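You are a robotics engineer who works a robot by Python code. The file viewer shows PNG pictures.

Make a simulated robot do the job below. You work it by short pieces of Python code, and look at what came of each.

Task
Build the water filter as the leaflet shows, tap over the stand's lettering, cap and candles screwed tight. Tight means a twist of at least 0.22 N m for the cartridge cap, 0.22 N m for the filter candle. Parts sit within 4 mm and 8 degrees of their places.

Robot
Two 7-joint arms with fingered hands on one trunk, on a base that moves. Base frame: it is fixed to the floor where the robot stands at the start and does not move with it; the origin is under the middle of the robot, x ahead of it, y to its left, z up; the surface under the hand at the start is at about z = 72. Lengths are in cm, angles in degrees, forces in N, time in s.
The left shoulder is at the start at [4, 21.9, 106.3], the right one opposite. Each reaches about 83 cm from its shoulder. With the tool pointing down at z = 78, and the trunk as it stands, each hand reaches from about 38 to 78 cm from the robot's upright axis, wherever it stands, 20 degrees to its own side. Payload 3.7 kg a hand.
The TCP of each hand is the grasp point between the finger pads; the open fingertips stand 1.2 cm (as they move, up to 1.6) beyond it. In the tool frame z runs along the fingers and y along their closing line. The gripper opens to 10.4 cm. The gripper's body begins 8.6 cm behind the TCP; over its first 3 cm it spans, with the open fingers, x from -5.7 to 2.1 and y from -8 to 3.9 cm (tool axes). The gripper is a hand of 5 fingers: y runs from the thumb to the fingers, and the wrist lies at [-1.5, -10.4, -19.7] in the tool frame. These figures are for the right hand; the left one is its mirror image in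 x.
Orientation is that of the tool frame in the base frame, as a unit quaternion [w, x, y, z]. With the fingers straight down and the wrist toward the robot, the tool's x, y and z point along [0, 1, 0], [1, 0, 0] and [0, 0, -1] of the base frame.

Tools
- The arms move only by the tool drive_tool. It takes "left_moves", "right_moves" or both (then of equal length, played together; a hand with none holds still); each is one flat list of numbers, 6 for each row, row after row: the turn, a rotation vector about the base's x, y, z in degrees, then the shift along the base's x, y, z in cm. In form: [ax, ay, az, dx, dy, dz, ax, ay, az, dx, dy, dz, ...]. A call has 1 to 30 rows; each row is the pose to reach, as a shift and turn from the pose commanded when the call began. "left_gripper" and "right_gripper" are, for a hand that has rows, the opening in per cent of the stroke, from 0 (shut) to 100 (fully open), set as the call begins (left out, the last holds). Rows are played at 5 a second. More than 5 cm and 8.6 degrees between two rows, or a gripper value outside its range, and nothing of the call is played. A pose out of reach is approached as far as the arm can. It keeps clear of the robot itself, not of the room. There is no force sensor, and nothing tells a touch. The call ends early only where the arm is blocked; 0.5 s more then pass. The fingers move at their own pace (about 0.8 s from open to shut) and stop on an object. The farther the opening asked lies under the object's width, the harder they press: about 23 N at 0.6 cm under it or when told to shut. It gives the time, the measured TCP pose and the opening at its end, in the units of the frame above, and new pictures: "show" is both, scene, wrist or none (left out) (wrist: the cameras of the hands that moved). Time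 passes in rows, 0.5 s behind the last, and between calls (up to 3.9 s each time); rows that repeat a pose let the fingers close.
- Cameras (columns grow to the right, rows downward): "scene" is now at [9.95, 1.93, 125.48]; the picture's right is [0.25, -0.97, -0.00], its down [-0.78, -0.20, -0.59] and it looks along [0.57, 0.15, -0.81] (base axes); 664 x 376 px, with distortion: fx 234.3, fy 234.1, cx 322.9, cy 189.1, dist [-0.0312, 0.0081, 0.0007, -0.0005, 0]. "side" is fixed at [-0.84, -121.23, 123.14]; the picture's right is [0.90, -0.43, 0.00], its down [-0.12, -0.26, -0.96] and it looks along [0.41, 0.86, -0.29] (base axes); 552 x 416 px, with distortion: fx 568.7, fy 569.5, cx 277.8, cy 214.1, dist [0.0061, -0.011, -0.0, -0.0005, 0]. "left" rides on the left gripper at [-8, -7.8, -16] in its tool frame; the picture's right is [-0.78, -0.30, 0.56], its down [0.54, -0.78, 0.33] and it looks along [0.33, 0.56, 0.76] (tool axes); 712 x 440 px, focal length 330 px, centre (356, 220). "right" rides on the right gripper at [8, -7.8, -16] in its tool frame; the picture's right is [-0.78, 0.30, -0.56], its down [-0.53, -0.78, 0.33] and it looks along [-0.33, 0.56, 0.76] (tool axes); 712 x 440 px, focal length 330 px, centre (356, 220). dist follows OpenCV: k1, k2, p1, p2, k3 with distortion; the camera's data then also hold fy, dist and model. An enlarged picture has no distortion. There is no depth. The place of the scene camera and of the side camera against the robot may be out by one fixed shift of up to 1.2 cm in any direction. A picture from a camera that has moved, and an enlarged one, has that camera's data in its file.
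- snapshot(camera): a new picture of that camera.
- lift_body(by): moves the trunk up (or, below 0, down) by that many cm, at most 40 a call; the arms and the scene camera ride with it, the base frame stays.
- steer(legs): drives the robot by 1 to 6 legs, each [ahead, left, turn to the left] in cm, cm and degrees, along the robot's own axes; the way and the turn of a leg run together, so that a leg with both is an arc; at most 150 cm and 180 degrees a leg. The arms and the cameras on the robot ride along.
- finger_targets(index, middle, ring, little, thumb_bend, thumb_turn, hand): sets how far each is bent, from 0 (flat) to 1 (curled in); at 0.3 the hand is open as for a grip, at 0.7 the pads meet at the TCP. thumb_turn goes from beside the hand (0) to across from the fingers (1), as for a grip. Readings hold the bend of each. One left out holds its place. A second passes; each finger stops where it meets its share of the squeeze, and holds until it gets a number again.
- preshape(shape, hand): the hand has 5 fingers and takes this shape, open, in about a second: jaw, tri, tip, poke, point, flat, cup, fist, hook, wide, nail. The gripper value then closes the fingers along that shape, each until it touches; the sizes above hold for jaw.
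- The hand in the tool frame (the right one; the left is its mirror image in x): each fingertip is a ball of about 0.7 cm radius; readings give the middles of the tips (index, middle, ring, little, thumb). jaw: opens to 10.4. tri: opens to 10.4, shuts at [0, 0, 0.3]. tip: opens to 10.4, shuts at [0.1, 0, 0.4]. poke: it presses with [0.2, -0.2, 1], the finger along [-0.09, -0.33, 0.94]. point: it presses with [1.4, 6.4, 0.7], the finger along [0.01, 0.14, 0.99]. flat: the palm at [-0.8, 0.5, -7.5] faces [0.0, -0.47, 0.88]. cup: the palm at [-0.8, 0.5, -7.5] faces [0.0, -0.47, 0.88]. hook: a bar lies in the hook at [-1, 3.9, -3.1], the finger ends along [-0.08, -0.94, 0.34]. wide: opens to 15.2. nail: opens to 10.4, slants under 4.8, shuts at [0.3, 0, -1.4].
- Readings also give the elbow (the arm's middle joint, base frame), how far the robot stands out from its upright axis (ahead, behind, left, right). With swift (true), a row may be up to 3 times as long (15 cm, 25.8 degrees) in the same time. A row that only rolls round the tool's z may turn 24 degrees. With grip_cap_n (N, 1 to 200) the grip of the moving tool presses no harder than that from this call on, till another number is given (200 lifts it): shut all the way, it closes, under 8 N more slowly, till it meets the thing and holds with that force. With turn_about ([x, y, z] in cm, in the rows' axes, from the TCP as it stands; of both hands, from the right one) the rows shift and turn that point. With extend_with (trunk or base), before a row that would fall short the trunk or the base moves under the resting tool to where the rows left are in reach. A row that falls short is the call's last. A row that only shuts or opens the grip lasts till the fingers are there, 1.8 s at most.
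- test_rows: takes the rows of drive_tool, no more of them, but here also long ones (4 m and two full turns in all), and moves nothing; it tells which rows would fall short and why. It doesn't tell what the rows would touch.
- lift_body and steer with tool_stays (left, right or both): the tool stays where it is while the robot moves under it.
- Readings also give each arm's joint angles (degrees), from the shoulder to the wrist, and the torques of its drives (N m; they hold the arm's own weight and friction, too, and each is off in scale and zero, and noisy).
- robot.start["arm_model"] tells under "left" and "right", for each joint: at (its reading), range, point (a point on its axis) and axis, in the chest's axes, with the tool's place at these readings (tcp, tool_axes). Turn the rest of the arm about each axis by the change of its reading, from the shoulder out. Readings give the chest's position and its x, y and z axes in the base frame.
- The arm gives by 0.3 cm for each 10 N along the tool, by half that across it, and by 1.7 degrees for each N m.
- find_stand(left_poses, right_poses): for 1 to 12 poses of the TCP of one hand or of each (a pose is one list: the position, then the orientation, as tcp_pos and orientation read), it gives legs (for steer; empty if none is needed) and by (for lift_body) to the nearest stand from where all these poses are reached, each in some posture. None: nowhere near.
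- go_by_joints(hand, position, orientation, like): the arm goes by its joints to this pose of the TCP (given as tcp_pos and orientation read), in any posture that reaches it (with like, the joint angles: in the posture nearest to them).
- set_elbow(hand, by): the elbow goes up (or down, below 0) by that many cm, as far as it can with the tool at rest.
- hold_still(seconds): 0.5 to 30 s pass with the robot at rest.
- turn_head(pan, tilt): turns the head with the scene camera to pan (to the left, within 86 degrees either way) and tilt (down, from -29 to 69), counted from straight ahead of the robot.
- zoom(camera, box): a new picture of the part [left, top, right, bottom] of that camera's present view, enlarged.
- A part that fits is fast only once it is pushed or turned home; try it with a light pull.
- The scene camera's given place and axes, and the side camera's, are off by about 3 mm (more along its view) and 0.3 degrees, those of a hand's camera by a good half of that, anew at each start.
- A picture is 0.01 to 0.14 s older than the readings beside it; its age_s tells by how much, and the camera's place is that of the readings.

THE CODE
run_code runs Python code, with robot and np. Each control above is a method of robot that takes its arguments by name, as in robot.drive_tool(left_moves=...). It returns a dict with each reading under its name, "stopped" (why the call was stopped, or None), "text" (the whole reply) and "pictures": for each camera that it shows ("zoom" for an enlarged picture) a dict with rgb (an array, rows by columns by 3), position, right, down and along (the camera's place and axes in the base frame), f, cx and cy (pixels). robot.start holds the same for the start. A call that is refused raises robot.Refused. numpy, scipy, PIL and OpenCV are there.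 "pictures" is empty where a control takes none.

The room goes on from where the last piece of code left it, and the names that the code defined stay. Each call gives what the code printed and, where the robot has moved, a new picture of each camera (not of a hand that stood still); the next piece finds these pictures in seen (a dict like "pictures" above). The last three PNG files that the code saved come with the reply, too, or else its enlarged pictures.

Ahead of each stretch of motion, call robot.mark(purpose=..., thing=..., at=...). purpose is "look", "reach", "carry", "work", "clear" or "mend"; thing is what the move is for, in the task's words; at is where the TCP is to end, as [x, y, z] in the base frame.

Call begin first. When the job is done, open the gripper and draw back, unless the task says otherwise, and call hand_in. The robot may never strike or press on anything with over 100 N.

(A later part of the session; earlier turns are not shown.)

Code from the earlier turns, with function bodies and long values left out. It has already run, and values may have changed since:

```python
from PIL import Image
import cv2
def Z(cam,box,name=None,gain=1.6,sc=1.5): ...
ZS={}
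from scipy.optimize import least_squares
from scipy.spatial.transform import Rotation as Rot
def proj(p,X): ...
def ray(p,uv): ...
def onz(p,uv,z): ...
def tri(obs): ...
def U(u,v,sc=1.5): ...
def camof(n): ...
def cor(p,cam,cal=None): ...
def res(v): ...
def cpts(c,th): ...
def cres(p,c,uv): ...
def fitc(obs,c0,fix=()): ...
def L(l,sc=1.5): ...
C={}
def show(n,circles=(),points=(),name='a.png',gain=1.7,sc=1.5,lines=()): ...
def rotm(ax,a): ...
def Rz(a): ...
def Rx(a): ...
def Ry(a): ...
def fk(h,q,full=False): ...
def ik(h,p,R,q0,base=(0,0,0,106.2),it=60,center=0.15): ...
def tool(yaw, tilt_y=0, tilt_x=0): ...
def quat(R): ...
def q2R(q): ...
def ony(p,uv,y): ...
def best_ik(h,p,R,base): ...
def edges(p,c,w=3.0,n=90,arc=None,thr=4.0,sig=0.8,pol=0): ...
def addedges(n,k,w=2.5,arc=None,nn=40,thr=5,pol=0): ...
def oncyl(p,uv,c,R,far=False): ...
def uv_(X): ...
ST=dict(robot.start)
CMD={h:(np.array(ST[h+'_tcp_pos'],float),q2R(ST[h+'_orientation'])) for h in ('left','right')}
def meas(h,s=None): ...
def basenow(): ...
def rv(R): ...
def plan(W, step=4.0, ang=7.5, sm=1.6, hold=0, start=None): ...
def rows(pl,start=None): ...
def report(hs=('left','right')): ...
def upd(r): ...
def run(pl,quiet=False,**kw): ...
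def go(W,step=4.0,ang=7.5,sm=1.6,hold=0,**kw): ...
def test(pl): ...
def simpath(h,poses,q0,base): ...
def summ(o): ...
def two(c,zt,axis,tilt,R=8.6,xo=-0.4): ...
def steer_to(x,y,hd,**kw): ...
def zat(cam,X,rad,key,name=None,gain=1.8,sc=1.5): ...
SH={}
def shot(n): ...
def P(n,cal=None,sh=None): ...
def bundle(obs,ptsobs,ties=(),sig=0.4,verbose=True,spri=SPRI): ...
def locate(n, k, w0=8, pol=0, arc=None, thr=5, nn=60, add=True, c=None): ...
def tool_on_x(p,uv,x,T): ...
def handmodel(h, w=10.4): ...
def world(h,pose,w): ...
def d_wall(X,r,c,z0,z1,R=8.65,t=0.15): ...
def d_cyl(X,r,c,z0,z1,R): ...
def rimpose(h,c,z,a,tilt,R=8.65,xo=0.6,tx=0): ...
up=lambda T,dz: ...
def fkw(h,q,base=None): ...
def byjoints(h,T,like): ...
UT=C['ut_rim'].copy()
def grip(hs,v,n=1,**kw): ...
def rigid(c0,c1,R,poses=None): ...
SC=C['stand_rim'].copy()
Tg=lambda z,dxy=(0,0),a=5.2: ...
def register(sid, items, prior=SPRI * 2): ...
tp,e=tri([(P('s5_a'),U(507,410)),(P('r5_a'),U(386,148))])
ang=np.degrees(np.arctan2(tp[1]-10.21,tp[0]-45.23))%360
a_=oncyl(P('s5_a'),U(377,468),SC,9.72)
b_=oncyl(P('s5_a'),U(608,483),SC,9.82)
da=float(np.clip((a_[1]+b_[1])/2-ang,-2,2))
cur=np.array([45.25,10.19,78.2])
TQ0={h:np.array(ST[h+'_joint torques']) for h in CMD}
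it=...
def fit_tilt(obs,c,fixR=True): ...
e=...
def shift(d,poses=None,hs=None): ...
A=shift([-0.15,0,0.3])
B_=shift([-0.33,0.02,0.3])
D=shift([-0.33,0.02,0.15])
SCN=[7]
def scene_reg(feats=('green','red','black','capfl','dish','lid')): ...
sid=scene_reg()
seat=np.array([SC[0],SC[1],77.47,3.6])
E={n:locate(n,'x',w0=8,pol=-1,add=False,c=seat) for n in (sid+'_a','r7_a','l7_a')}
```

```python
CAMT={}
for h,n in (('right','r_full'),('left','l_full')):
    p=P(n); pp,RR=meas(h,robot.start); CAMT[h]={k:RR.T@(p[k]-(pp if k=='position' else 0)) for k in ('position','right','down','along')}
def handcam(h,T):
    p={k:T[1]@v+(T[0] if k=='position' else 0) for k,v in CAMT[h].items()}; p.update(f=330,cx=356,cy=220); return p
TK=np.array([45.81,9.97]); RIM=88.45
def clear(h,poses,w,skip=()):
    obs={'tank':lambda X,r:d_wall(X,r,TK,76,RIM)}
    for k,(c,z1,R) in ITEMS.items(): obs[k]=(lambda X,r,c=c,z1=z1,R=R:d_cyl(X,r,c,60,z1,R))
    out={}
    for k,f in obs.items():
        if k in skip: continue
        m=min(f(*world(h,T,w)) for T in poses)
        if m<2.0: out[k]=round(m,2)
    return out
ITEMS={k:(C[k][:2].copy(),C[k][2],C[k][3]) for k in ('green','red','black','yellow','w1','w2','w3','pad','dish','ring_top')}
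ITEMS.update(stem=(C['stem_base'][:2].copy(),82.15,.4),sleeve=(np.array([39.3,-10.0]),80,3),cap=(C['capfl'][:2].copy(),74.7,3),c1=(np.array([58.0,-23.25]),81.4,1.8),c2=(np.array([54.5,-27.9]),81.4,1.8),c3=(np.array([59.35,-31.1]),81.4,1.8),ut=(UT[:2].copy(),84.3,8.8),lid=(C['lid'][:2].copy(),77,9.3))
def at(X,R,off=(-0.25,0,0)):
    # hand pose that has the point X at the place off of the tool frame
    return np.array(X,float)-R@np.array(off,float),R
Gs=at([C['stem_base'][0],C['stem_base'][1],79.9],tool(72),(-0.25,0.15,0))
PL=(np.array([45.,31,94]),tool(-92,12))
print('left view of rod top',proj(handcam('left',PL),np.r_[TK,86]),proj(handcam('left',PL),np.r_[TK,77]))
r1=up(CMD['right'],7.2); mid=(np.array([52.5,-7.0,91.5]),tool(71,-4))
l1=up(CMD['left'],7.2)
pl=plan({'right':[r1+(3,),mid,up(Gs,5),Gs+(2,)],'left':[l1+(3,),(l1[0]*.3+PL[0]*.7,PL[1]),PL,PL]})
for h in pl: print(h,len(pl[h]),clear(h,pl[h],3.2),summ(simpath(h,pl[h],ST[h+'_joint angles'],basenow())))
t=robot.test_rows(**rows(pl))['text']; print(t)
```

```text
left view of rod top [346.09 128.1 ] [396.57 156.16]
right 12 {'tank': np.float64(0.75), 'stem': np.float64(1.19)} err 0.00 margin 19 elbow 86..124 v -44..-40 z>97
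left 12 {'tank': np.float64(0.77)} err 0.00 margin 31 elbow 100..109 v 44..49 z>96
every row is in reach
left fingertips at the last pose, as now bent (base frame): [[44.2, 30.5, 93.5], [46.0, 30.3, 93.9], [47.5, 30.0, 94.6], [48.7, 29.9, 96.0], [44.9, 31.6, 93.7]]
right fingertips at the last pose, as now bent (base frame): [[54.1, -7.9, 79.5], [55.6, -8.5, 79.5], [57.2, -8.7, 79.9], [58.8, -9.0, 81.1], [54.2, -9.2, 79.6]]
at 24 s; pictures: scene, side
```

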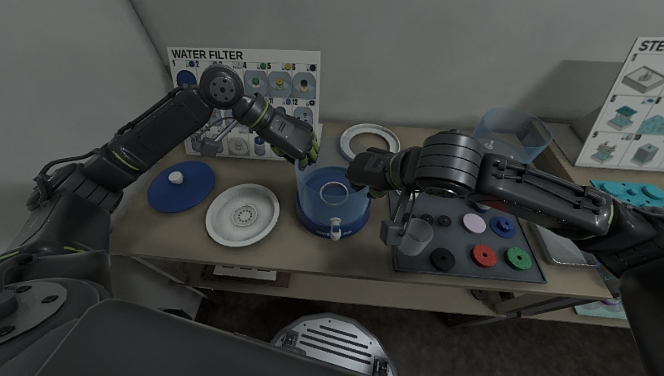

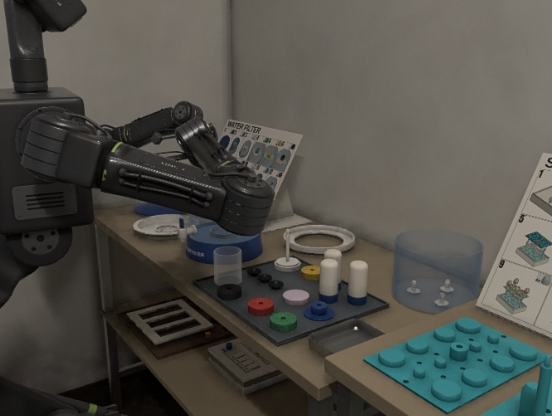

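```python
def mark(purpose,thing,T): robot.mark(purpose=purpose,thing=thing,at=[round(float(x),2) for x in T[0]])
mark('clear','lower tank',r1)
r=robot.drive_tool(left_moves=[0.]*6,right_moves=[0.]*6,left_gripper=32,right_gripper=32); upd(r)
mark('reach','cartridge stem',Gs)
run(pl)
ZS['r8_a']=Z('right',[230,170,450,370]); 
pp,RR=meas('right')
locate('r8_a','stem_base',pol=-1,add=False)
show('r8_a',[C['stem_base']],lines=[(np.r_[C['stem_base'][:2],74.3],np.r_[C['stem_base'][:2],82.1])],points=[pp+RR@np.array(f) for f in ST['right_fingertips']],gain=2.2)
```

```text
t 27.9 stopped None base [  2.11   0.88   0.3  106.33]
  right tcp [54.29 -8.51 79.91] err [-0.1   0.23  0.01] rot err [-0.24 -0.08  0.39] w 3.36 q [64, 36, -62, 88, 86, -67, -30] elb [31, -38, 95]
  left tcp [44.73 30.98 93.9 ] err [-0.27 -0.02 -0.1 ] rot err [ 0.13  0.18 -0.29] w 3.36 q [57, 66, -33, 102, 110, -91, -62] elb [18, 51, 100]
r8_a stem_base 3 shift (np.float64(8.0), np.float64(7.0)) d [ 0.3  -0.19  0.    0.  ]
at 28 s; pictures: scene, right, left, side, a.png
```

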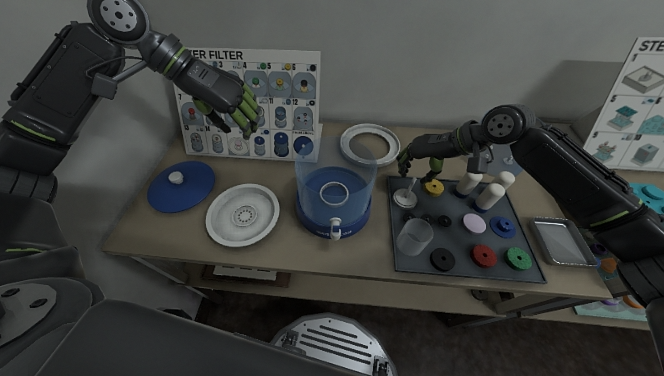

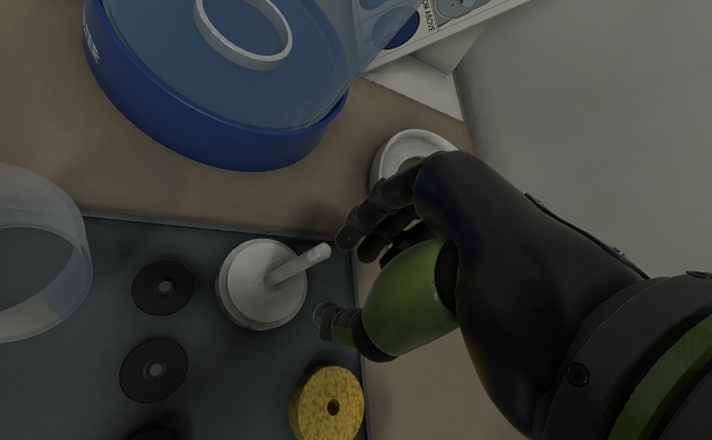

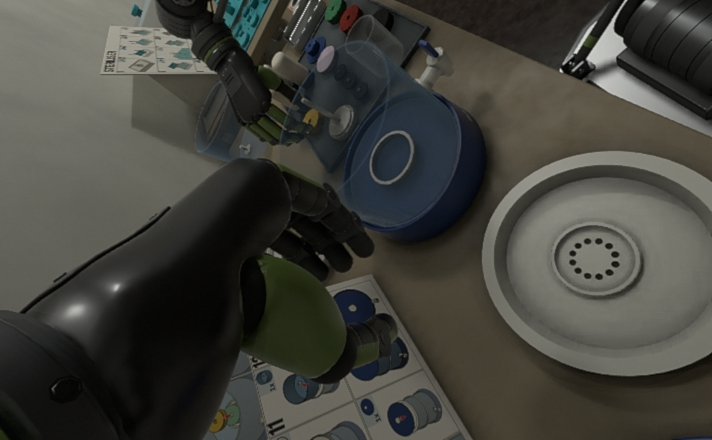

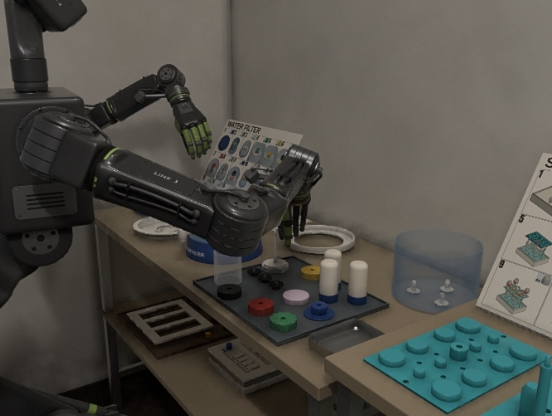

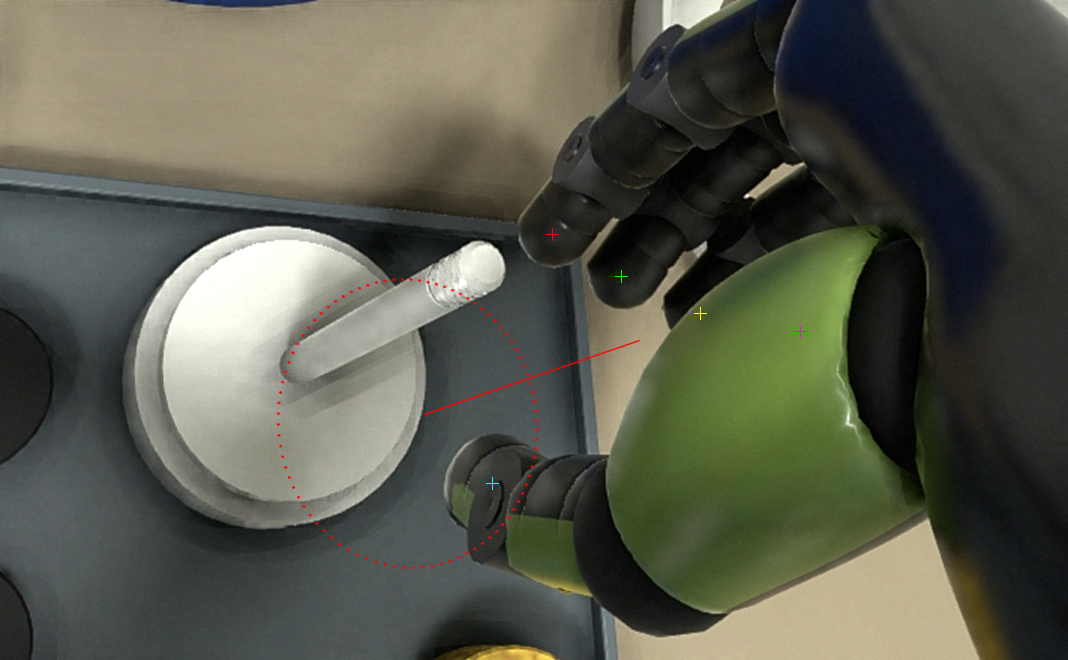

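```python
for p,R in pl['right']: print(p,R[:,2])
sid=scene_reg(); ZS[sid+'_t']=Z('scene',[385,165,500,240]); ZS['r8_b']=Z('right',[100,200,400,440]); ZS['d8_a']=Z('side',[240,215,332,285])
c=C['stem_base'].copy(); c[:2]=onz(P('r8_a'),U(280,370),c[2])[:2]; print(c)
E={n:locate(n,'x',w0=8,pol=-1,add=False,c=c) for n in ('r8_a',sid+'_t')}
print(fit_tilt([(n,e,0,3.11) for n,e in E.items()],c))
cs,_=fitc(list(E.items()),c,fix=(2,3)); print(cs)
for k in ('w1','w2','yellow'): locate('r8_b',k,add=False)
ln=[(np.r_[cs[:2],74.3],np.r_[cs[:2],82.1])]
show(sid+'_t',[cs]+[C[k] for k in ('w1','w2','w3','yellow','pad','sleeve')],lines=ln,name='a.png',gain=2.4); show('d8_a',[cs,C['yellow']],lines=ln,name='b.png',gain=2.4,sc=1.6)
```

```text
[42.24  2.07 85.94] [ 0.29 -0.11 -0.95]
[42.24  2.07 88.5 ] [ 0.29 -0.11 -0.95]
[42.53  1.82 91.1 ] [ 0.28 -0.11 -0.95]
[44.37  0.19 92.04] [ 0.24 -0.09 -0.97]
[47.26 -2.37 91.86] [ 0.18 -0.07 -0.98]
[50.17 -4.94 91.66] [ 0.12 -0.04 -0.99]
[52.47 -6.99 90.36] [ 0.06 -0.02 -1.  ]
[53.72 -8.13 87.19] [ 0.02 -0.01 -1.  ]
[54.32 -8.68 84.28] [ 0. -0. -1.]
[54.39 -8.74 82.23] [ 0.  0. -1.]
[54.39 -8.74 80.53] [ 0.  0. -1.]
[54.39 -8.74 79.9 ] [ 0.  0. -1.]
shot s8 [ 0.01 -0.03  0.01  0.01 -0.02  0.  ] rms 0.37
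[51.47 -8.23 73.91  3.11]
r8_a x 39 shift (np.float64(6.0), np.float64(0.0)) d [ 0.22  0.05  0.   -0.  ]
s8_t x 58 shift (np.float64(1.0), np.float64(-3.0)) d [ 0.18 -0.02  0.   -0.01]
(array([51.65, -8.22, 73.95,  1.1 , -0.21]), 0.61)
[51.67 -8.2  73.91  3.11]
r8_b w1 55 shift (np.float64(4.0), np.float64(-2.0)) d [ 0.09  0.07  0.   -0.02]
r8_b w2 25 shift (np.float64(6.0), np.float64(-5.0)) d [0.11 0.14 0.   0.02]
r8_b yellow 37 shift (np.float64(2.0), np.float64(-2.0)) d [0.07 0.07 0.   0.01]
at 28 s; pictures: a.png, b.png
```

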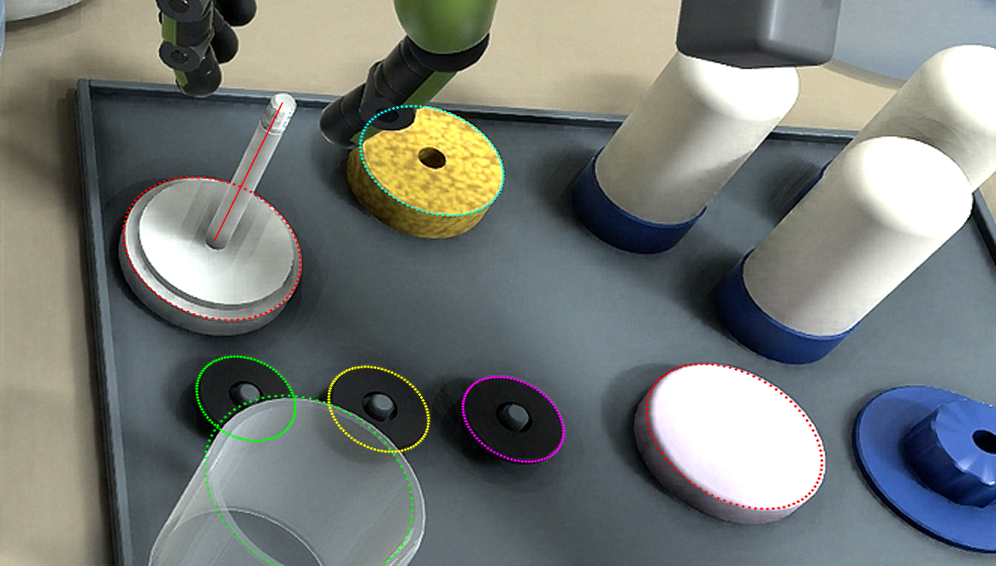

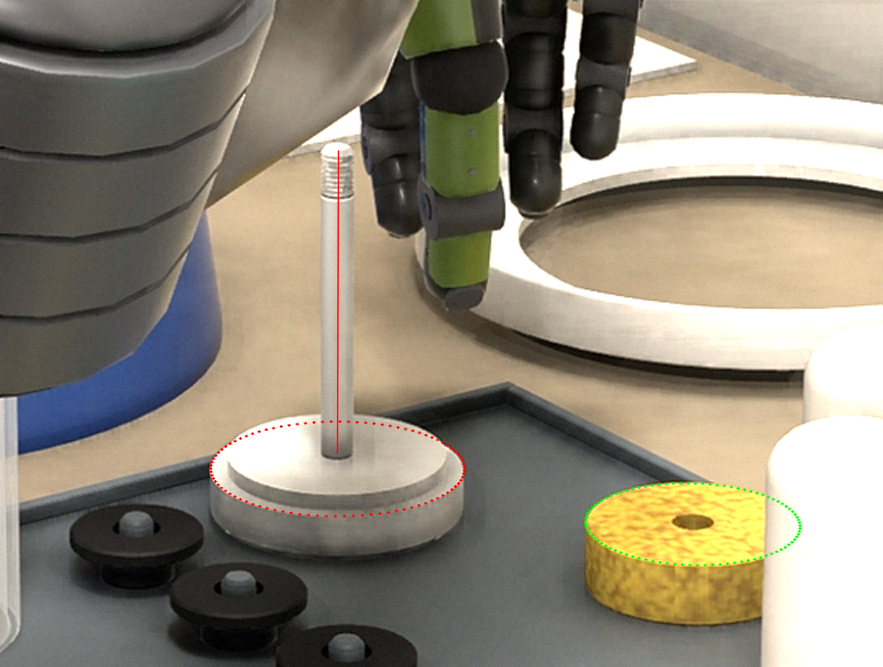

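```python
for h,n in (('right','r8_a'),):
    pp,RR=meas(h); print(h,'given cam in tool',RR.T@(ZS[n]['position']-pp),RR.T@ZS[n]['along'],RR.T@ZS[n]['right'])
    pp,RR=meas(h,robot.start); n='r_full'; print(h,'start',RR.T@(ZS[n]['position']-pp),RR.T@ZS[n]['along'],RR.T@ZS[n]['right'])
def rebias(h,dp,dr=(0,0,0)): CMD[h]=(CMD[h][0]+np.array(dp,float),Rot.from_rotvec(np.radians(dr)).as_matrix()@CMD[h][1])
rebias('right',[-.12,.2,0],[-.22,-.03,.42]); rebias('left',[-.2,-.03,-.05],[.18,.12,-.2])
C['stem_base']=cs.copy(); ITEMS['stem']=(cs[:2].copy(),82.15,.4)
Gs=at([cs[0],cs[1],79.9],tool(72),(-0.25,0.15,0))
mark('mend','cartridge stem',Gs)
go({'right':[Gs]},step=1.5)
ZS['r9_a']=Z('right',[230,170,450,370]); pp,RR=meas('right')
print('given cam in tool',RR.T@(ZS['r9_a']['position']-pp))
e=locate('r9_a','stem_base',pol=-1,add=False,arc=(90,290))
show('r9_a',[C['stem_base']],lines=[(np.r_[C['stem_base'][:2],74.3],np.r_[C['stem_base'][:2],82.1])],points=[pp+RR@np.array(f) for f in ST['right_fingertips']],gain=2.2,sc=1.2)
```

```text
right given cam in tool [  7.96  -7.76 -15.93] [-0.34  0.56  0.76] [-0.78  0.29 -0.56]
right start [  8.02  -7.75 -16.19] [-0.33  0.56  0.76] [-0.78  0.29 -0.56]
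t 29.0 stopped None base [  2.1    0.88   0.3  106.33]
  right tcp [51.29 -8.17 79.86] err [-0.1   0.1  -0.04] rot err [-0.17 -0.32 -0.19] w 3.36 q [62, 39, -63, 96, 83, -66, -24] elb [29, -40, 95]
given cam in tool [  7.74  -7.9  -16.04]
r9_a stem_base 54 shift (np.float64(2.0), np.float64(5.0)) d [ 0.09 -0.15  0.    0.  ]
at 29 s; pictures: scene, right, side, a.png
```

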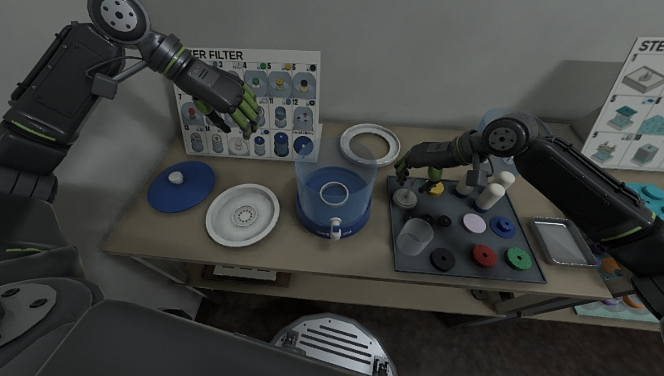

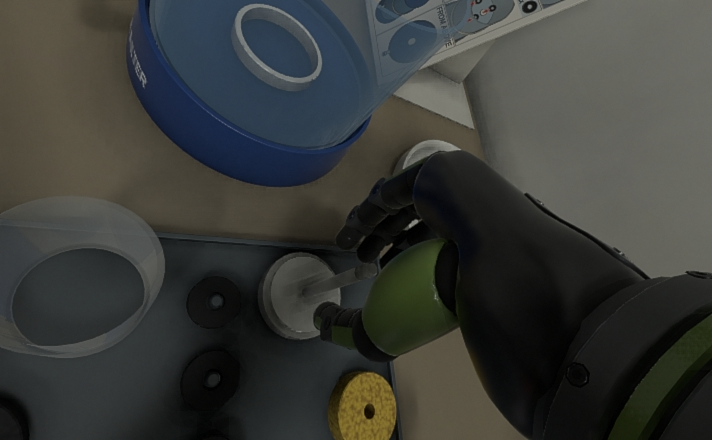

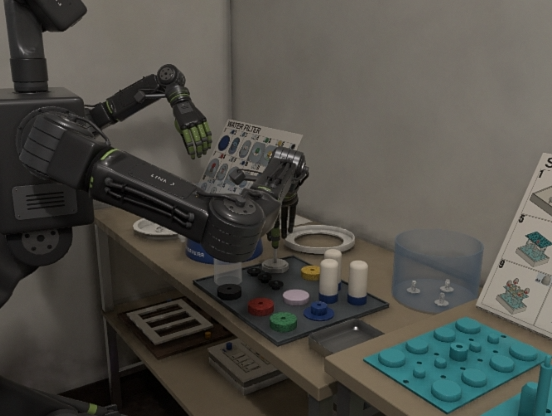

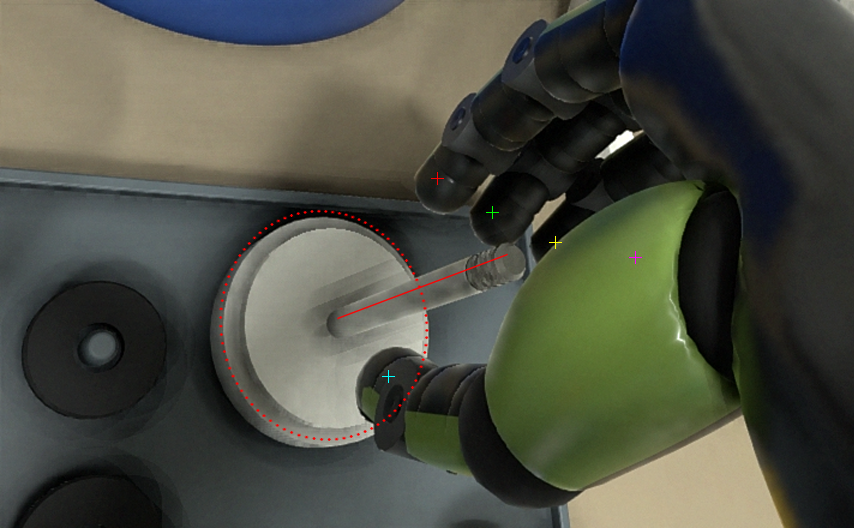

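```python
GIV={'right':[],'left':[]}
def note_cam(h,p,s=None):
    pp,RR=meas(h,s); GIV[h].append(np.r_[RR.T@(p['position']-pp),RR.T@p['right'],RR.T@p['down'],RR.T@p['along']])
    g=np.mean(GIV[h],0); q=cor(dict(position=g[:3],right=g[3:6],down=g[6:9],along=g[9:]),h); CAMT[h]={k:q[k] for k in ('position','right','down','along')}
note_cam('right',ZS['r_full'],robot.start); note_cam('left',ZS['l_full'],robot.start); note_cam('right',ZS['r9_a'])
GIV['right'].append(np.r_[7.96,-7.76,-15.93,GIV['right'][0][3:]]); GIV['right'].append(np.r_[8,-7.8,-16,GIV['right'][1][3:]]); GIV['left'].append(np.r_[-8,-7.8,-16,GIV['left'][0][3:]])
note_cam('left',robot.snapshot(camera='left')['pictures']['left']); note_cam('right',ZS['r9_a'])
def HP(n,T=None):
    # a hand picture placed by the commanded pose and the fixed mount
    h=camof(n); p=dict(ZS[n]); q=handcam(h,T or CMD[h]); p.update({k:q[k] for k in ('position','right','down','along')}); return p
def intool(X,h='right',T=None):
    T=T or CMD[h]; return T[1].T@(np.array(X[:3],float)-T[0])
print(CAMT['right']['position'],CAMT['left']['position'])
c,_=fitc([(HP('r9_a'),e)],cs,fix=(2,3)); print(c,'rod in tool',intool(np.r_[c[:2],79.9]))
off=intool(np.r_[c[:2],79.9])-np.array([-.25,.15,0])
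mark('reach','cartridge stem',Gs)
if abs(off[0])>0.12:
    run({'right':[(CMD['right'][0]+CMD['right'][1]@np.array([off[0],off[1],0]),CMD['right'][1])]},quiet=True)
grip(['right'],0,grip_cap_n=12)
ZS['r10_a']=Z('right',[230,170,450,370],'a.png',gain=2.2,sc=1.2)
```

```text
[  7.68  -8.07 -16.18] [ -7.81  -7.54 -15.76]
[51.75 -8.3  73.91  3.11] rod in tool [-0.35  0.08  0.  ]
t 30.7 stopped None base [  2.1    0.88   0.3  106.33]
  right tcp [51.29 -8.15 79.87] err [-0.1   0.12 -0.03] rot err [-0.15 -0.21 -0.19] w 0.0 q [62, 39, -63, 96, 83, -66, -24] elb [29, -40, 95]
  tips [[0.61, 0.26, 0.3], [-1.15, 0.74, 0.4], [-2.86, 0.07, -0.02], [-4.3, 0.3, -1.24], [0.02, -0.66, 0.26]]
at 31 s; pictures: scene, right, side, a.png
```

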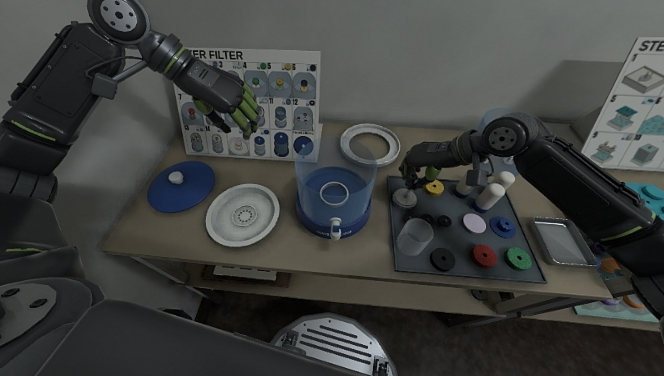

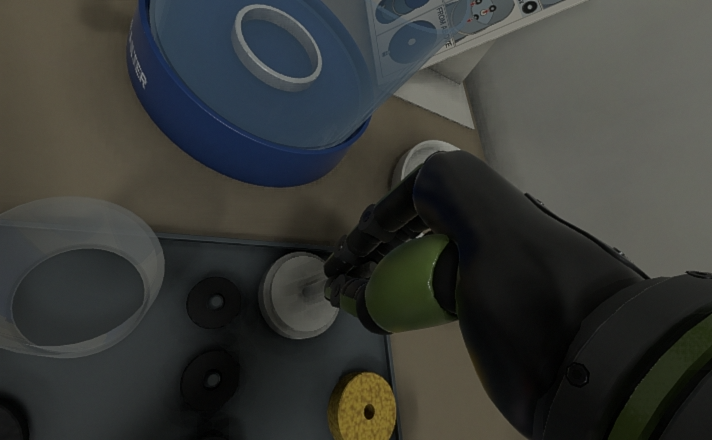

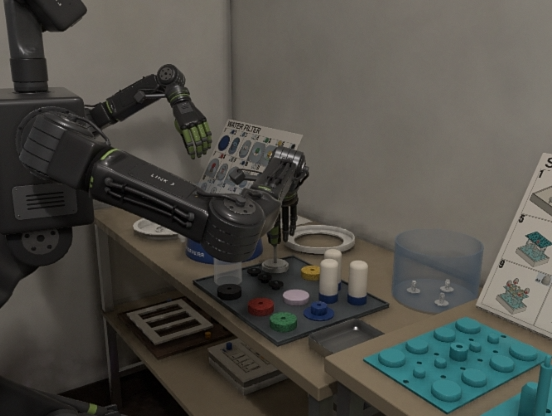

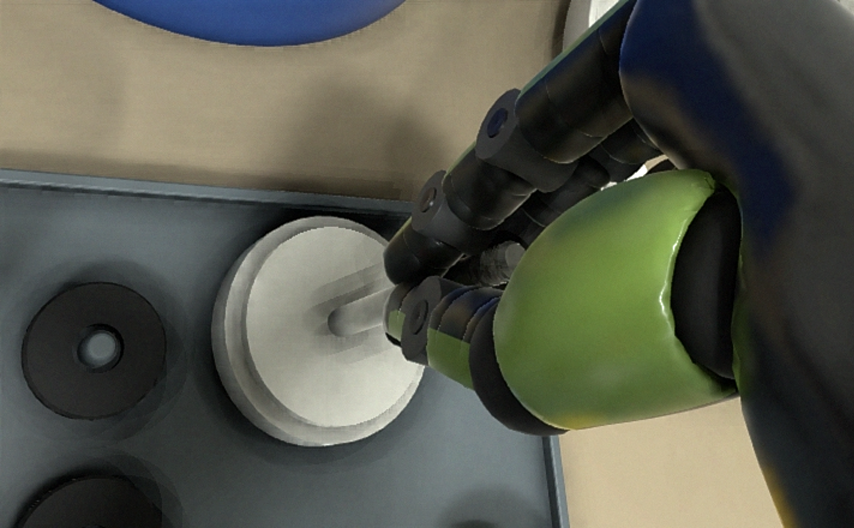

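```python
mark('carry','cartridge stem',(np.r_[TK,83.6],))
go({'right':[up(CMD['right'],1)+(1,),up(CMD['right'],5)]},step=3,sm=1)
ZS['r11_a']=Z('right',[230,170,450,370]); ZS['d11_a']=Z('side',[235,205,327,275])
c=np.r_[51.75,-8.3,78.9,3.11]
e=locate('r11_a','x',pol=-1,add=False,arc=(90,290),c=c,w0=10)
print(fit_tilt([(HP('r11_a'),e,0,3.11)],c), ST['right_fingertips'])
show(HP('r11_a'),[c],lines=[(np.r_[c[:2],79.3],np.r_[c[:2],87.1])],gain=2.2,sc=1.2)
show('d11_a',[c],lines=[(np.r_[c[:2],79.3],np.r_[c[:2],87.1])],gain=2.4,sc=1.4,name='b.png')
```

```text
t 32.2 stopped None base [  2.11   0.88   0.3  106.33]
  right tcp [51.43 -8.21 85.  ] err [0.04 0.06 0.1 ] rot err [-0.15 -0.21 -0.19] w 0.0 q [67, 39, -60, 97, 86, -71, -21] elb [30, -40, 97]
r11_a x 17 shift (np.float64(-10.0), np.float64(-5.0)) d [-0.39  0.1   0.    0.  ]
(array([51.33, -8.26, 78.72,  5.98, -6.86]), 0.18) [[0.55, 0.11, 0.23], [-1.15, 0.74, 0.4], [-2.81, -0.03, 0.0], [-4.33, 0.2, -1.25], [0.05, -0.63, 0.26]]
at 32 s; pictures: scene, right, side, a.png, b.png
```

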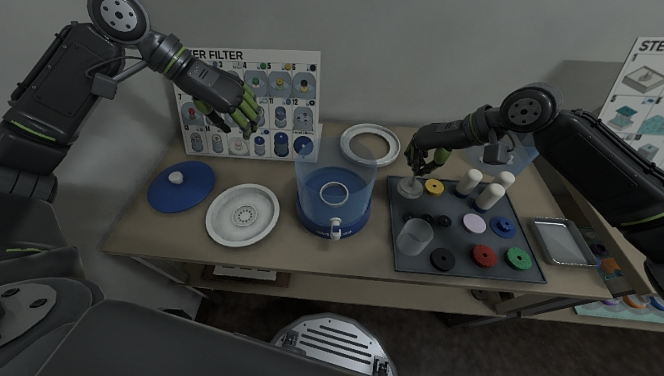

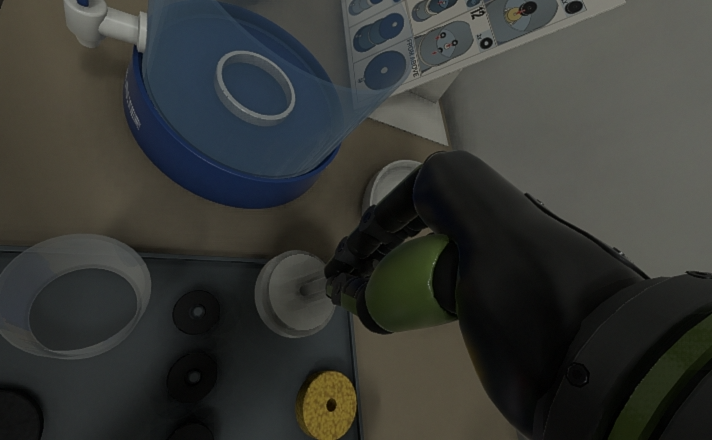

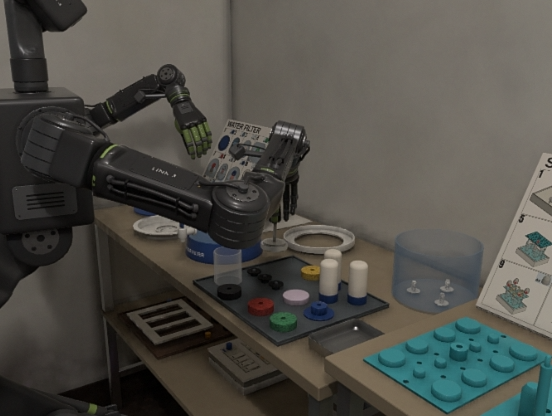

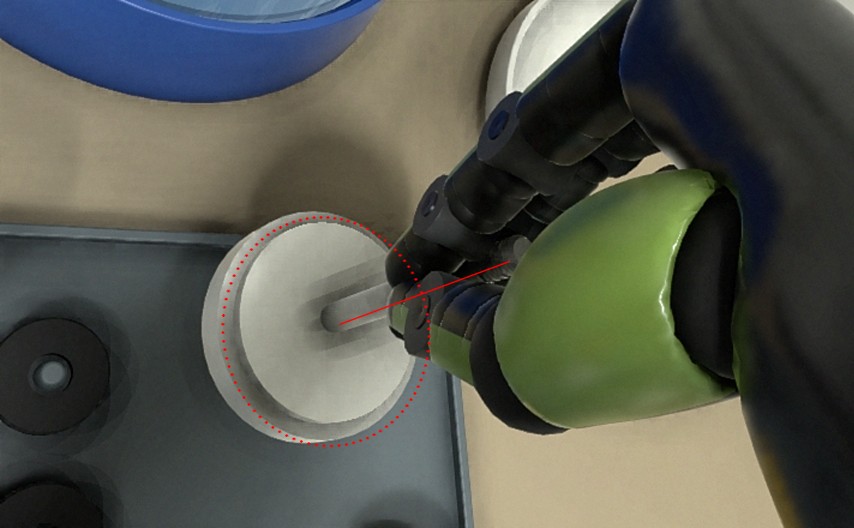

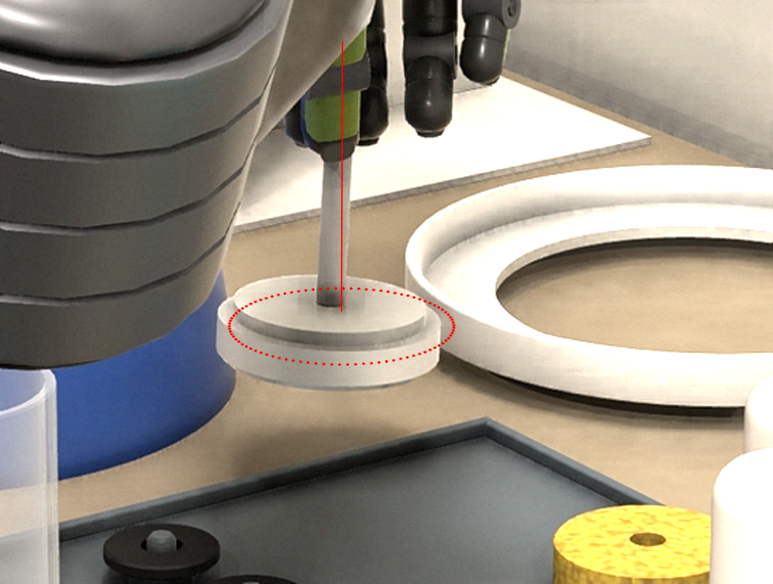

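```python
off=intool([51.4,-8.1,78.9]); print(off)
T1=at(np.r_[TK,79.9],tool(72),off)
pl=plan({'right':[up(CMD['right'],12.8),up(T1,11.8),up(T1,4),T1+(2,)]},step=3.5)
print(clear('right',pl['right'],0.8,skip=('stem',)))
for p,R in pl['right']:
    X=p+R@off; rho=np.linalg.norm(X[:2]-TK)
    if 8.5-3.3<rho<8.8+3.3: print('over the wall',round(X[2]-1.1-RIM,1))
run(pl)
sid=scene_reg(); ZS[sid+'_a']=Z('scene',[305,165,367,215]); ZS['r12_a']=Z('right',[220,200,400,380]); ZS['l12_a']=Z('left',[330,100,440,200])
seat=np.r_[TK,77.47,3.6]; c=np.r_[TK,79.9,3.11]
show(sid+'_a',[seat,c],gain=2.2,name='a.png'); show(HP('r12_a'),[seat,c],gain=2.2,name='b.png'); show(HP('l12_a'),[seat,c],gain=2.2,name='c.png',sc=1.2)
```

```text
[0.04 0.16 6.  ]
{}
over the wall 2.2
over the wall 2.2
t 36.1 stopped None base [  2.19   1.04   0.3  106.38]
  right tcp [45.81  9.67 85.79] err [ 0.01 -0.13 -0.11] rot err [ 0.13  0.1  -0.06] w 0.0 q [73, 17, -71, 99, 72, -69, 6] elb [36, -28, 98]
shot s9 [-0.07 -0.07  0.02 -0.02  0.04 -0.01] rms 0.48
at 36 s; pictures: scene, right, side, a.png, b.png, c.png
```

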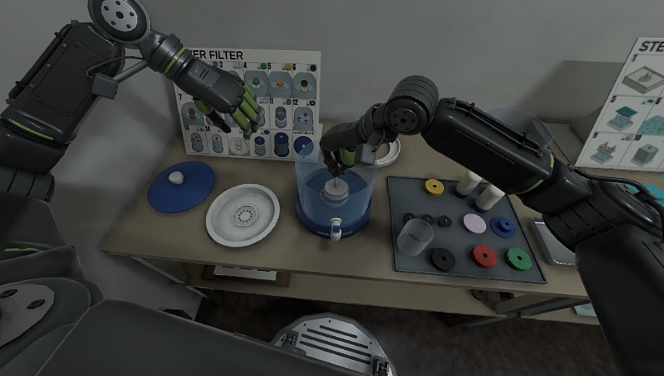

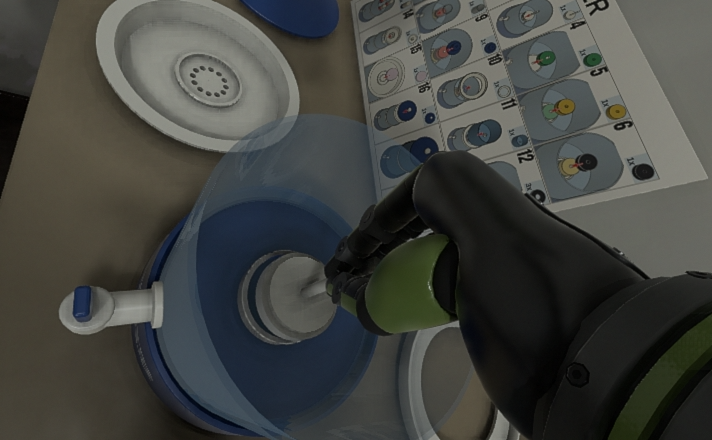

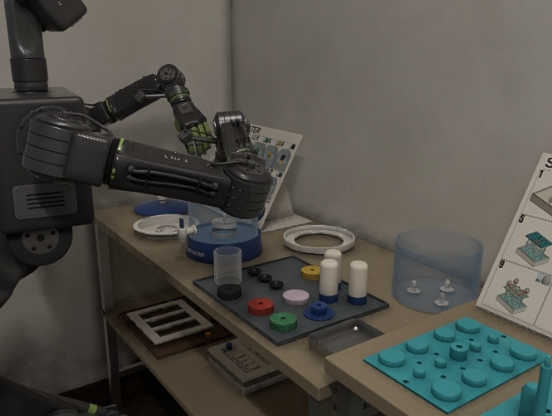

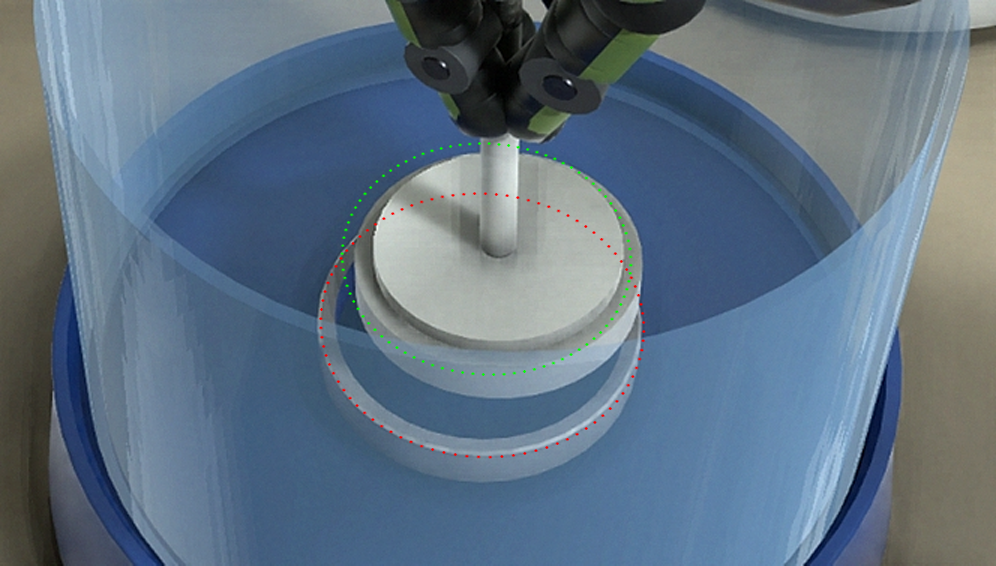

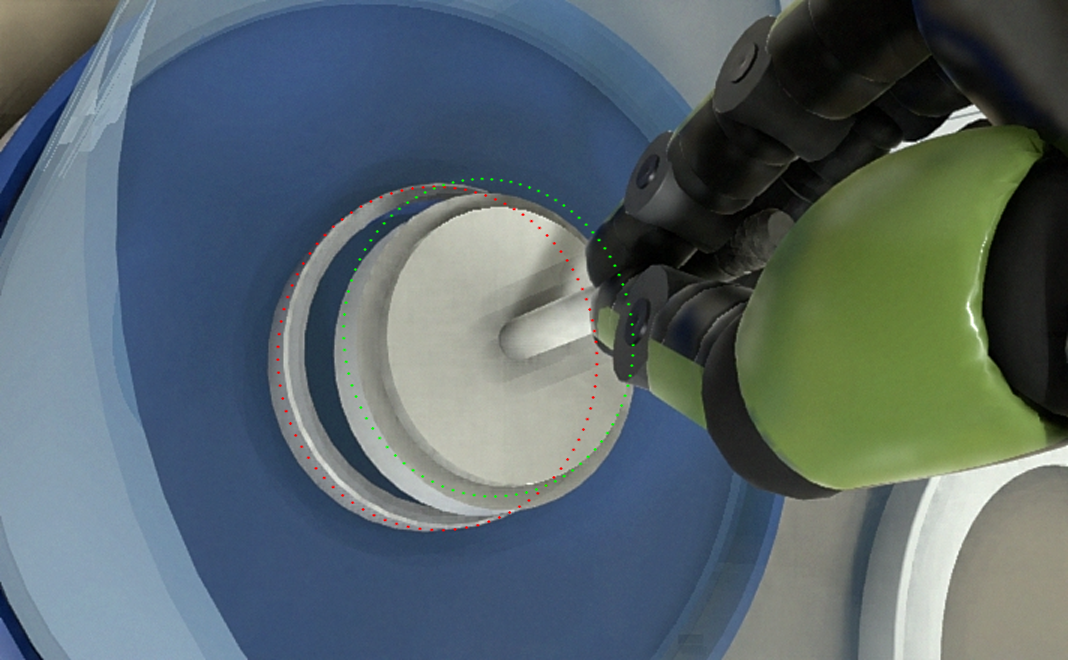

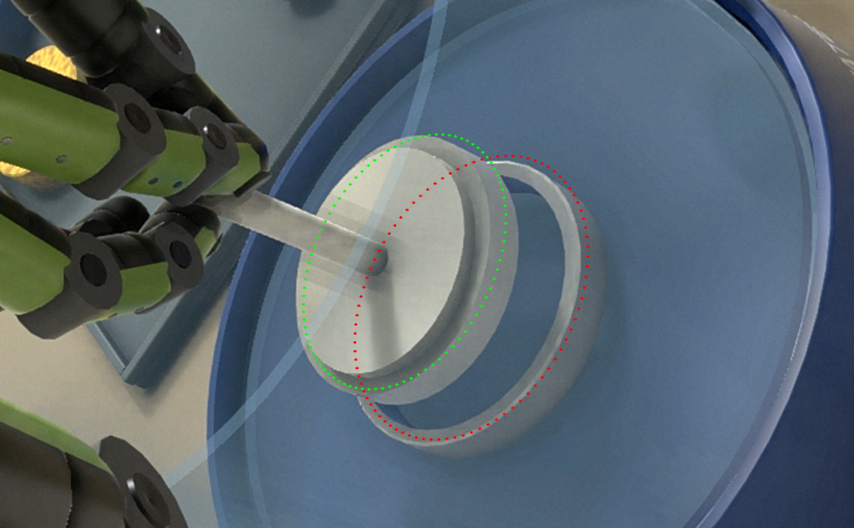

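```python
def refine(p,uv,c,w=2.5,pol=0,gap=50,thr=4):
    # rough clicked points -> edge points along the arcs between neighbouring clicks
    c1,_=fitc([(p,uv)],c,fix=(2,3) if len(uv)<5 else (2,))
    a=np.sort(np.degrees(np.arctan2(*(onz(p,uv,c1[2])[:,:2]-c1[:2]).T[::-1]))%360); out=[]
    for a0,a1 in zip(a,np.r_[a[1:],a[0]+360]):
        if a1-a0<=gap*2: out.append(edges(p,c1,w=w,n=max(3,int((a1-a0)/5)),arc=(a0,a1),pol=pol,thr=thr))
    e=np.concatenate(out) if out else np.zeros((0,2))
    if len(e)<6: return np.array(uv)
    for i in range(2):
        c2,_=fitc([(p,e)],c1,fix=(2,)); e=e[np.abs(cres(p,c2,e))<(1.2,0.7)[i]]
    return e
def shiftcam(p,items):
    # move the picture's centre so that known circles fit
    def f(v):
        q=dict(p); q['cx']=p['cx']+v[0]; q['cy']=p['cy']+v[1]
        return np.concatenate([cres(q,np.array(c,float),e) for c,e in items]+[v/30])
    s=least_squares(f,[0.,0.],loss='soft_l1'); q=dict(p); q['cx']=p['cx']+s.x[0]; q['cy']=p['cy']+s.x[1]
    print('  shift px',s.x,'rms',round(float(np.sqrt(np.mean(s.fun**2))),2)); return q
V={'s':P(sid+'_a'),'r':HP('r12_a'),'l':HP('l12_a')}
seatpts={'s':L([(319,315),(345,395),(400,440),(485,457),(560,441),(600,410)]),'r':L([(276,360),(305,455),(365,513),(430,530),(330,232),(290,295)]),'l':L([(581,250),(560,185),(505,160),(440,445),(490,425),(540,370)],1.2)}
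platpts={'s':L([(373,245),(624,250),(500,340),(420,168),(415,315),(585,315)]),'r':L([(386,335),(500,207),(527,485),(420,440),(600,445),(425,242)]),'l':L([(415,147),(464,225),(355,374),(420,325),(447,165)],1.2)}
V2={k:shiftcam(V[k],[(seat,refine(V[k],seatpts[k],seat,pol=-1))]) for k in V}
pc=np.r_[TK,80.3,2.72]; EP={k:refine(V2[k],platpts[k],pc,pol=-1) for k in V}
print({k:len(e) for k,e in EP.items()})
print('raw',fit_tilt([(V[k],EP[k],0,2.72) for k in V],pc)); x,_=fit_tilt([(V2[k],EP[k],0,2.72) for k in V],pc); print('rel',x,_)
top=tri([(V2['r'],U(765,237)),(V2['s'],U(505,5))]); foot=tri([(V2['r'],U(519,340)),(V2['s'],U(499,244)),(V2['l'],U(373,258,1.2))]); print('foot',foot)
```

```text
shift px [-1.98 -0.87] rms 0.2
  shift px [ 3.91 -2.99] rms 0.1
  shift px [-5.61  4.88] rms 0.3
{'s': 22, 'r': 16, 'l': 8}
raw (array([46.12,  9.8 , 80.19,  1.23,  1.44]), 1.33)
rel [46.01  9.7  80.23 -1.86  1.72] 0.48
foot (array([45.96,  9.66, 80.25]), [0.03, 0.05, 0.02])
at 36 s; pictures: none, as the robot has not moved
```

```python
Rr=lambda v: Rot.from_rotvec(np.radians(v)).as_matrix()
cur=np.array([45.95,9.65,78.8]); one={'right':CMD['right']}
A=rigid(cur,np.r_[TK,78.2],Rr([1.4,-1.9,0]),one)['right']; B_=up(A,-1.75)
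TQ0=np.array(ST['right_joint torques'])
go({'right':[A+(0.5,),B_+(0.5,)]},sm=1)
print(np.array(ST['right_joint torques'])-TQ0,ST['right_fingertips'])
sid=scene_reg(); ZS[sid+'_a']=Z('scene',[305,165,367,215]); ZS['r13_a']=Z('right',[220,200,400,380])
pc=np.r_[TK,76.47+1.43,2.72]
show(sid+'_a',[seat,pc],gain=2.2,name='a.png',sc=1.2); show(HP('r13_a'),[seat,pc],gain=2.2,name='b.png',sc=1.2)
```

```text
t 37.7 stopped None base [  2.16   1.02   0.3  106.38]
  right tcp [45.46  9.95 83.64] err [0.04 0.   0.1 ] rot err [0.05 0.05 0.06] w 0.0 q [70, 18, -73, 101, 68, -65, 7] elb [35, -29, 97]
[-1.3  -0.69 -0.76 -0.41 -0.21  0.    0.06] [[0.55, 0.11, 0.23], [-1.22, 0.83, 0.32], [-2.81, -0.03, 0.0], [-4.18, 0.18, -1.23], [0.02, -0.5, 0.18]]
shot s10 [-0.08 -0.06  0.01 -0.01  0.04 -0.01] rms 0.47
at 38 s; pictures: scene, right, side, a.png, b.png
```

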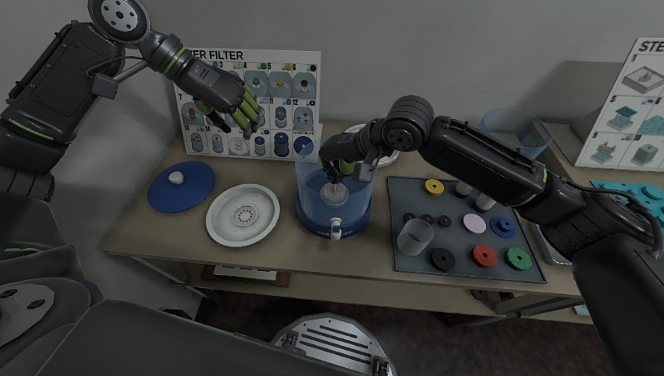

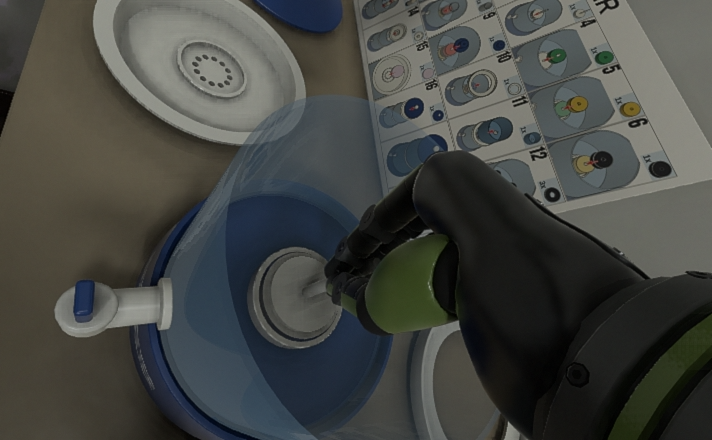

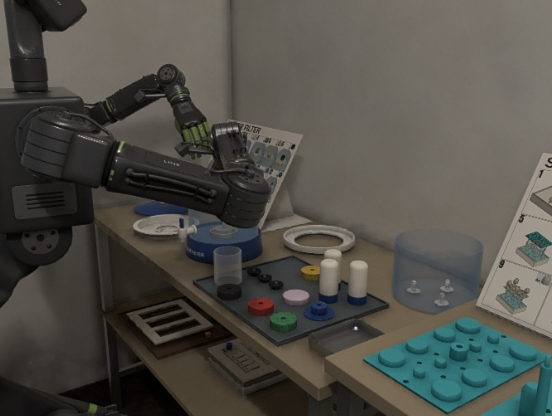

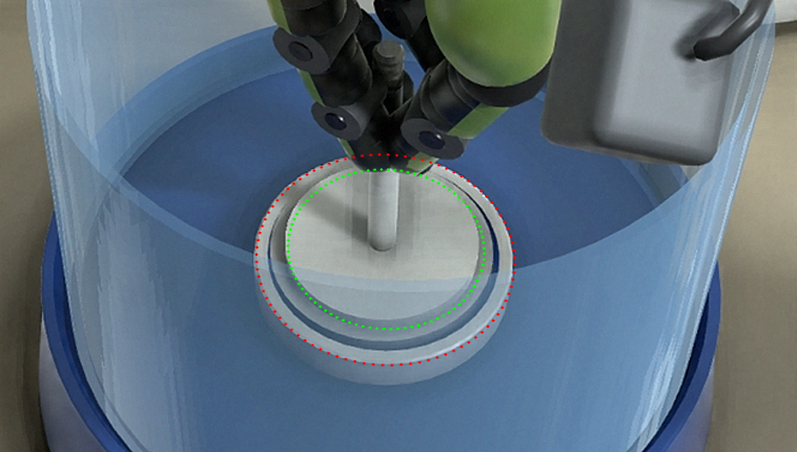

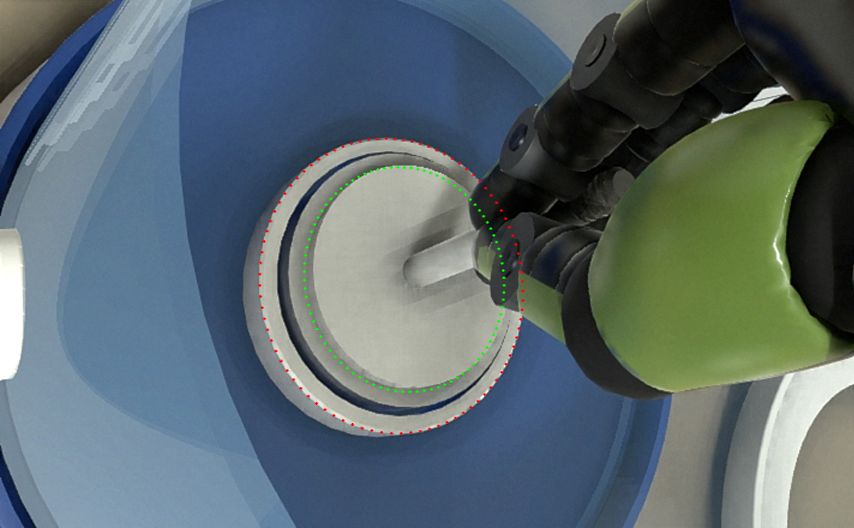

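```python
mark('work','cartridge stem',up(CMD['right'],-.5))
N0=CMD['right']; TQ0=np.array(ST['right_joint torques'])
def plateau(tag):
    ZS['l%s_a'%tag]=Z('left',[330,100,440,200]); ZS['r%s_a'%tag]=Z('right',[220,200,400,380]); ZS['s%s_a'%tag]=Z('scene',[305,165,367,215]); ZS['d%s_a'%tag]=Z('side',[178,195,272,266])
run({'right':[up(N0,-.3),up(N0,-.55),up(N0,-.55)]},right_gripper=0,grip_cap_n=17)
print(np.array(ST['right_joint torques'])-TQ0,ST['right_fingertips']); plateau('14')
run({'right':[up(N0,0),up(N0,.4)]})
print(np.array(ST['right_joint torques'])-TQ0,ST['right_fingertips']); plateau('15')
def pair(ns,name='a.png',gain=2.2,crop=None,sc=1.0):
    ims=[ZS[n]['rgb'] if crop is None else ZS[n]['rgb'][crop[1]:crop[3],crop[0]:crop[2]] for n in ns]
    Image.fromarray(cv2.resize(np.clip(np.hstack(ims)*float(gain),0,255).astype(np.uint8),None,fx=sc,fy=sc,interpolation=cv2.INTER_CUBIC)).save(name)
pair(['d14_a','d15_a'],'a.png',2.6); pair(['s14_a','s15_a'],'b.png',crop=(170,60,480,350),sc=1.6)
```

```text
t 38.8 stopped None base [  2.21   0.85   0.3  106.45]
  right tcp [45.6   9.97 83.39] err [0.18 0.02 0.4 ] rot err [ 0.16  0.03 -0.07] w 0.0 q [70, 18, -73, 101, 67, -65, 6] elb [35, -29, 97]
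[-2.19  0.39 -1.87 -0.27  0.   -0.03 -0.03] [[0.73, 0.11, 0.4], [-1.23, 0.58, 0.34], [-2.81, -0.03, 0.0], [-4.18, 0.18, -1.23], [0.09, -0.32, 0.06]]
t 39.7 stopped None base [  2.18   1.03   0.32 106.47]
  right tcp [45.66 10.09 83.93] err [ 0.24  0.14 -0.01] rot err [0.05 0.05 0.06] w 0.0 q [71, 18, -72, 101, 68, -66, 7] elb [35, -29, 97]
[ 0.71  0.84  0.36  0.33  0.11  0.07 -0.04] [[0.5, 0.19, 0.44], [-1.24, 0.74, 0.41], [-2.81, -0.03, 0.0], [-4.18, 0.18, -1.23], [0.08, -0.22, 0.08]]
at 40 s; pictures: scene, right, side, a.png, b.png
```

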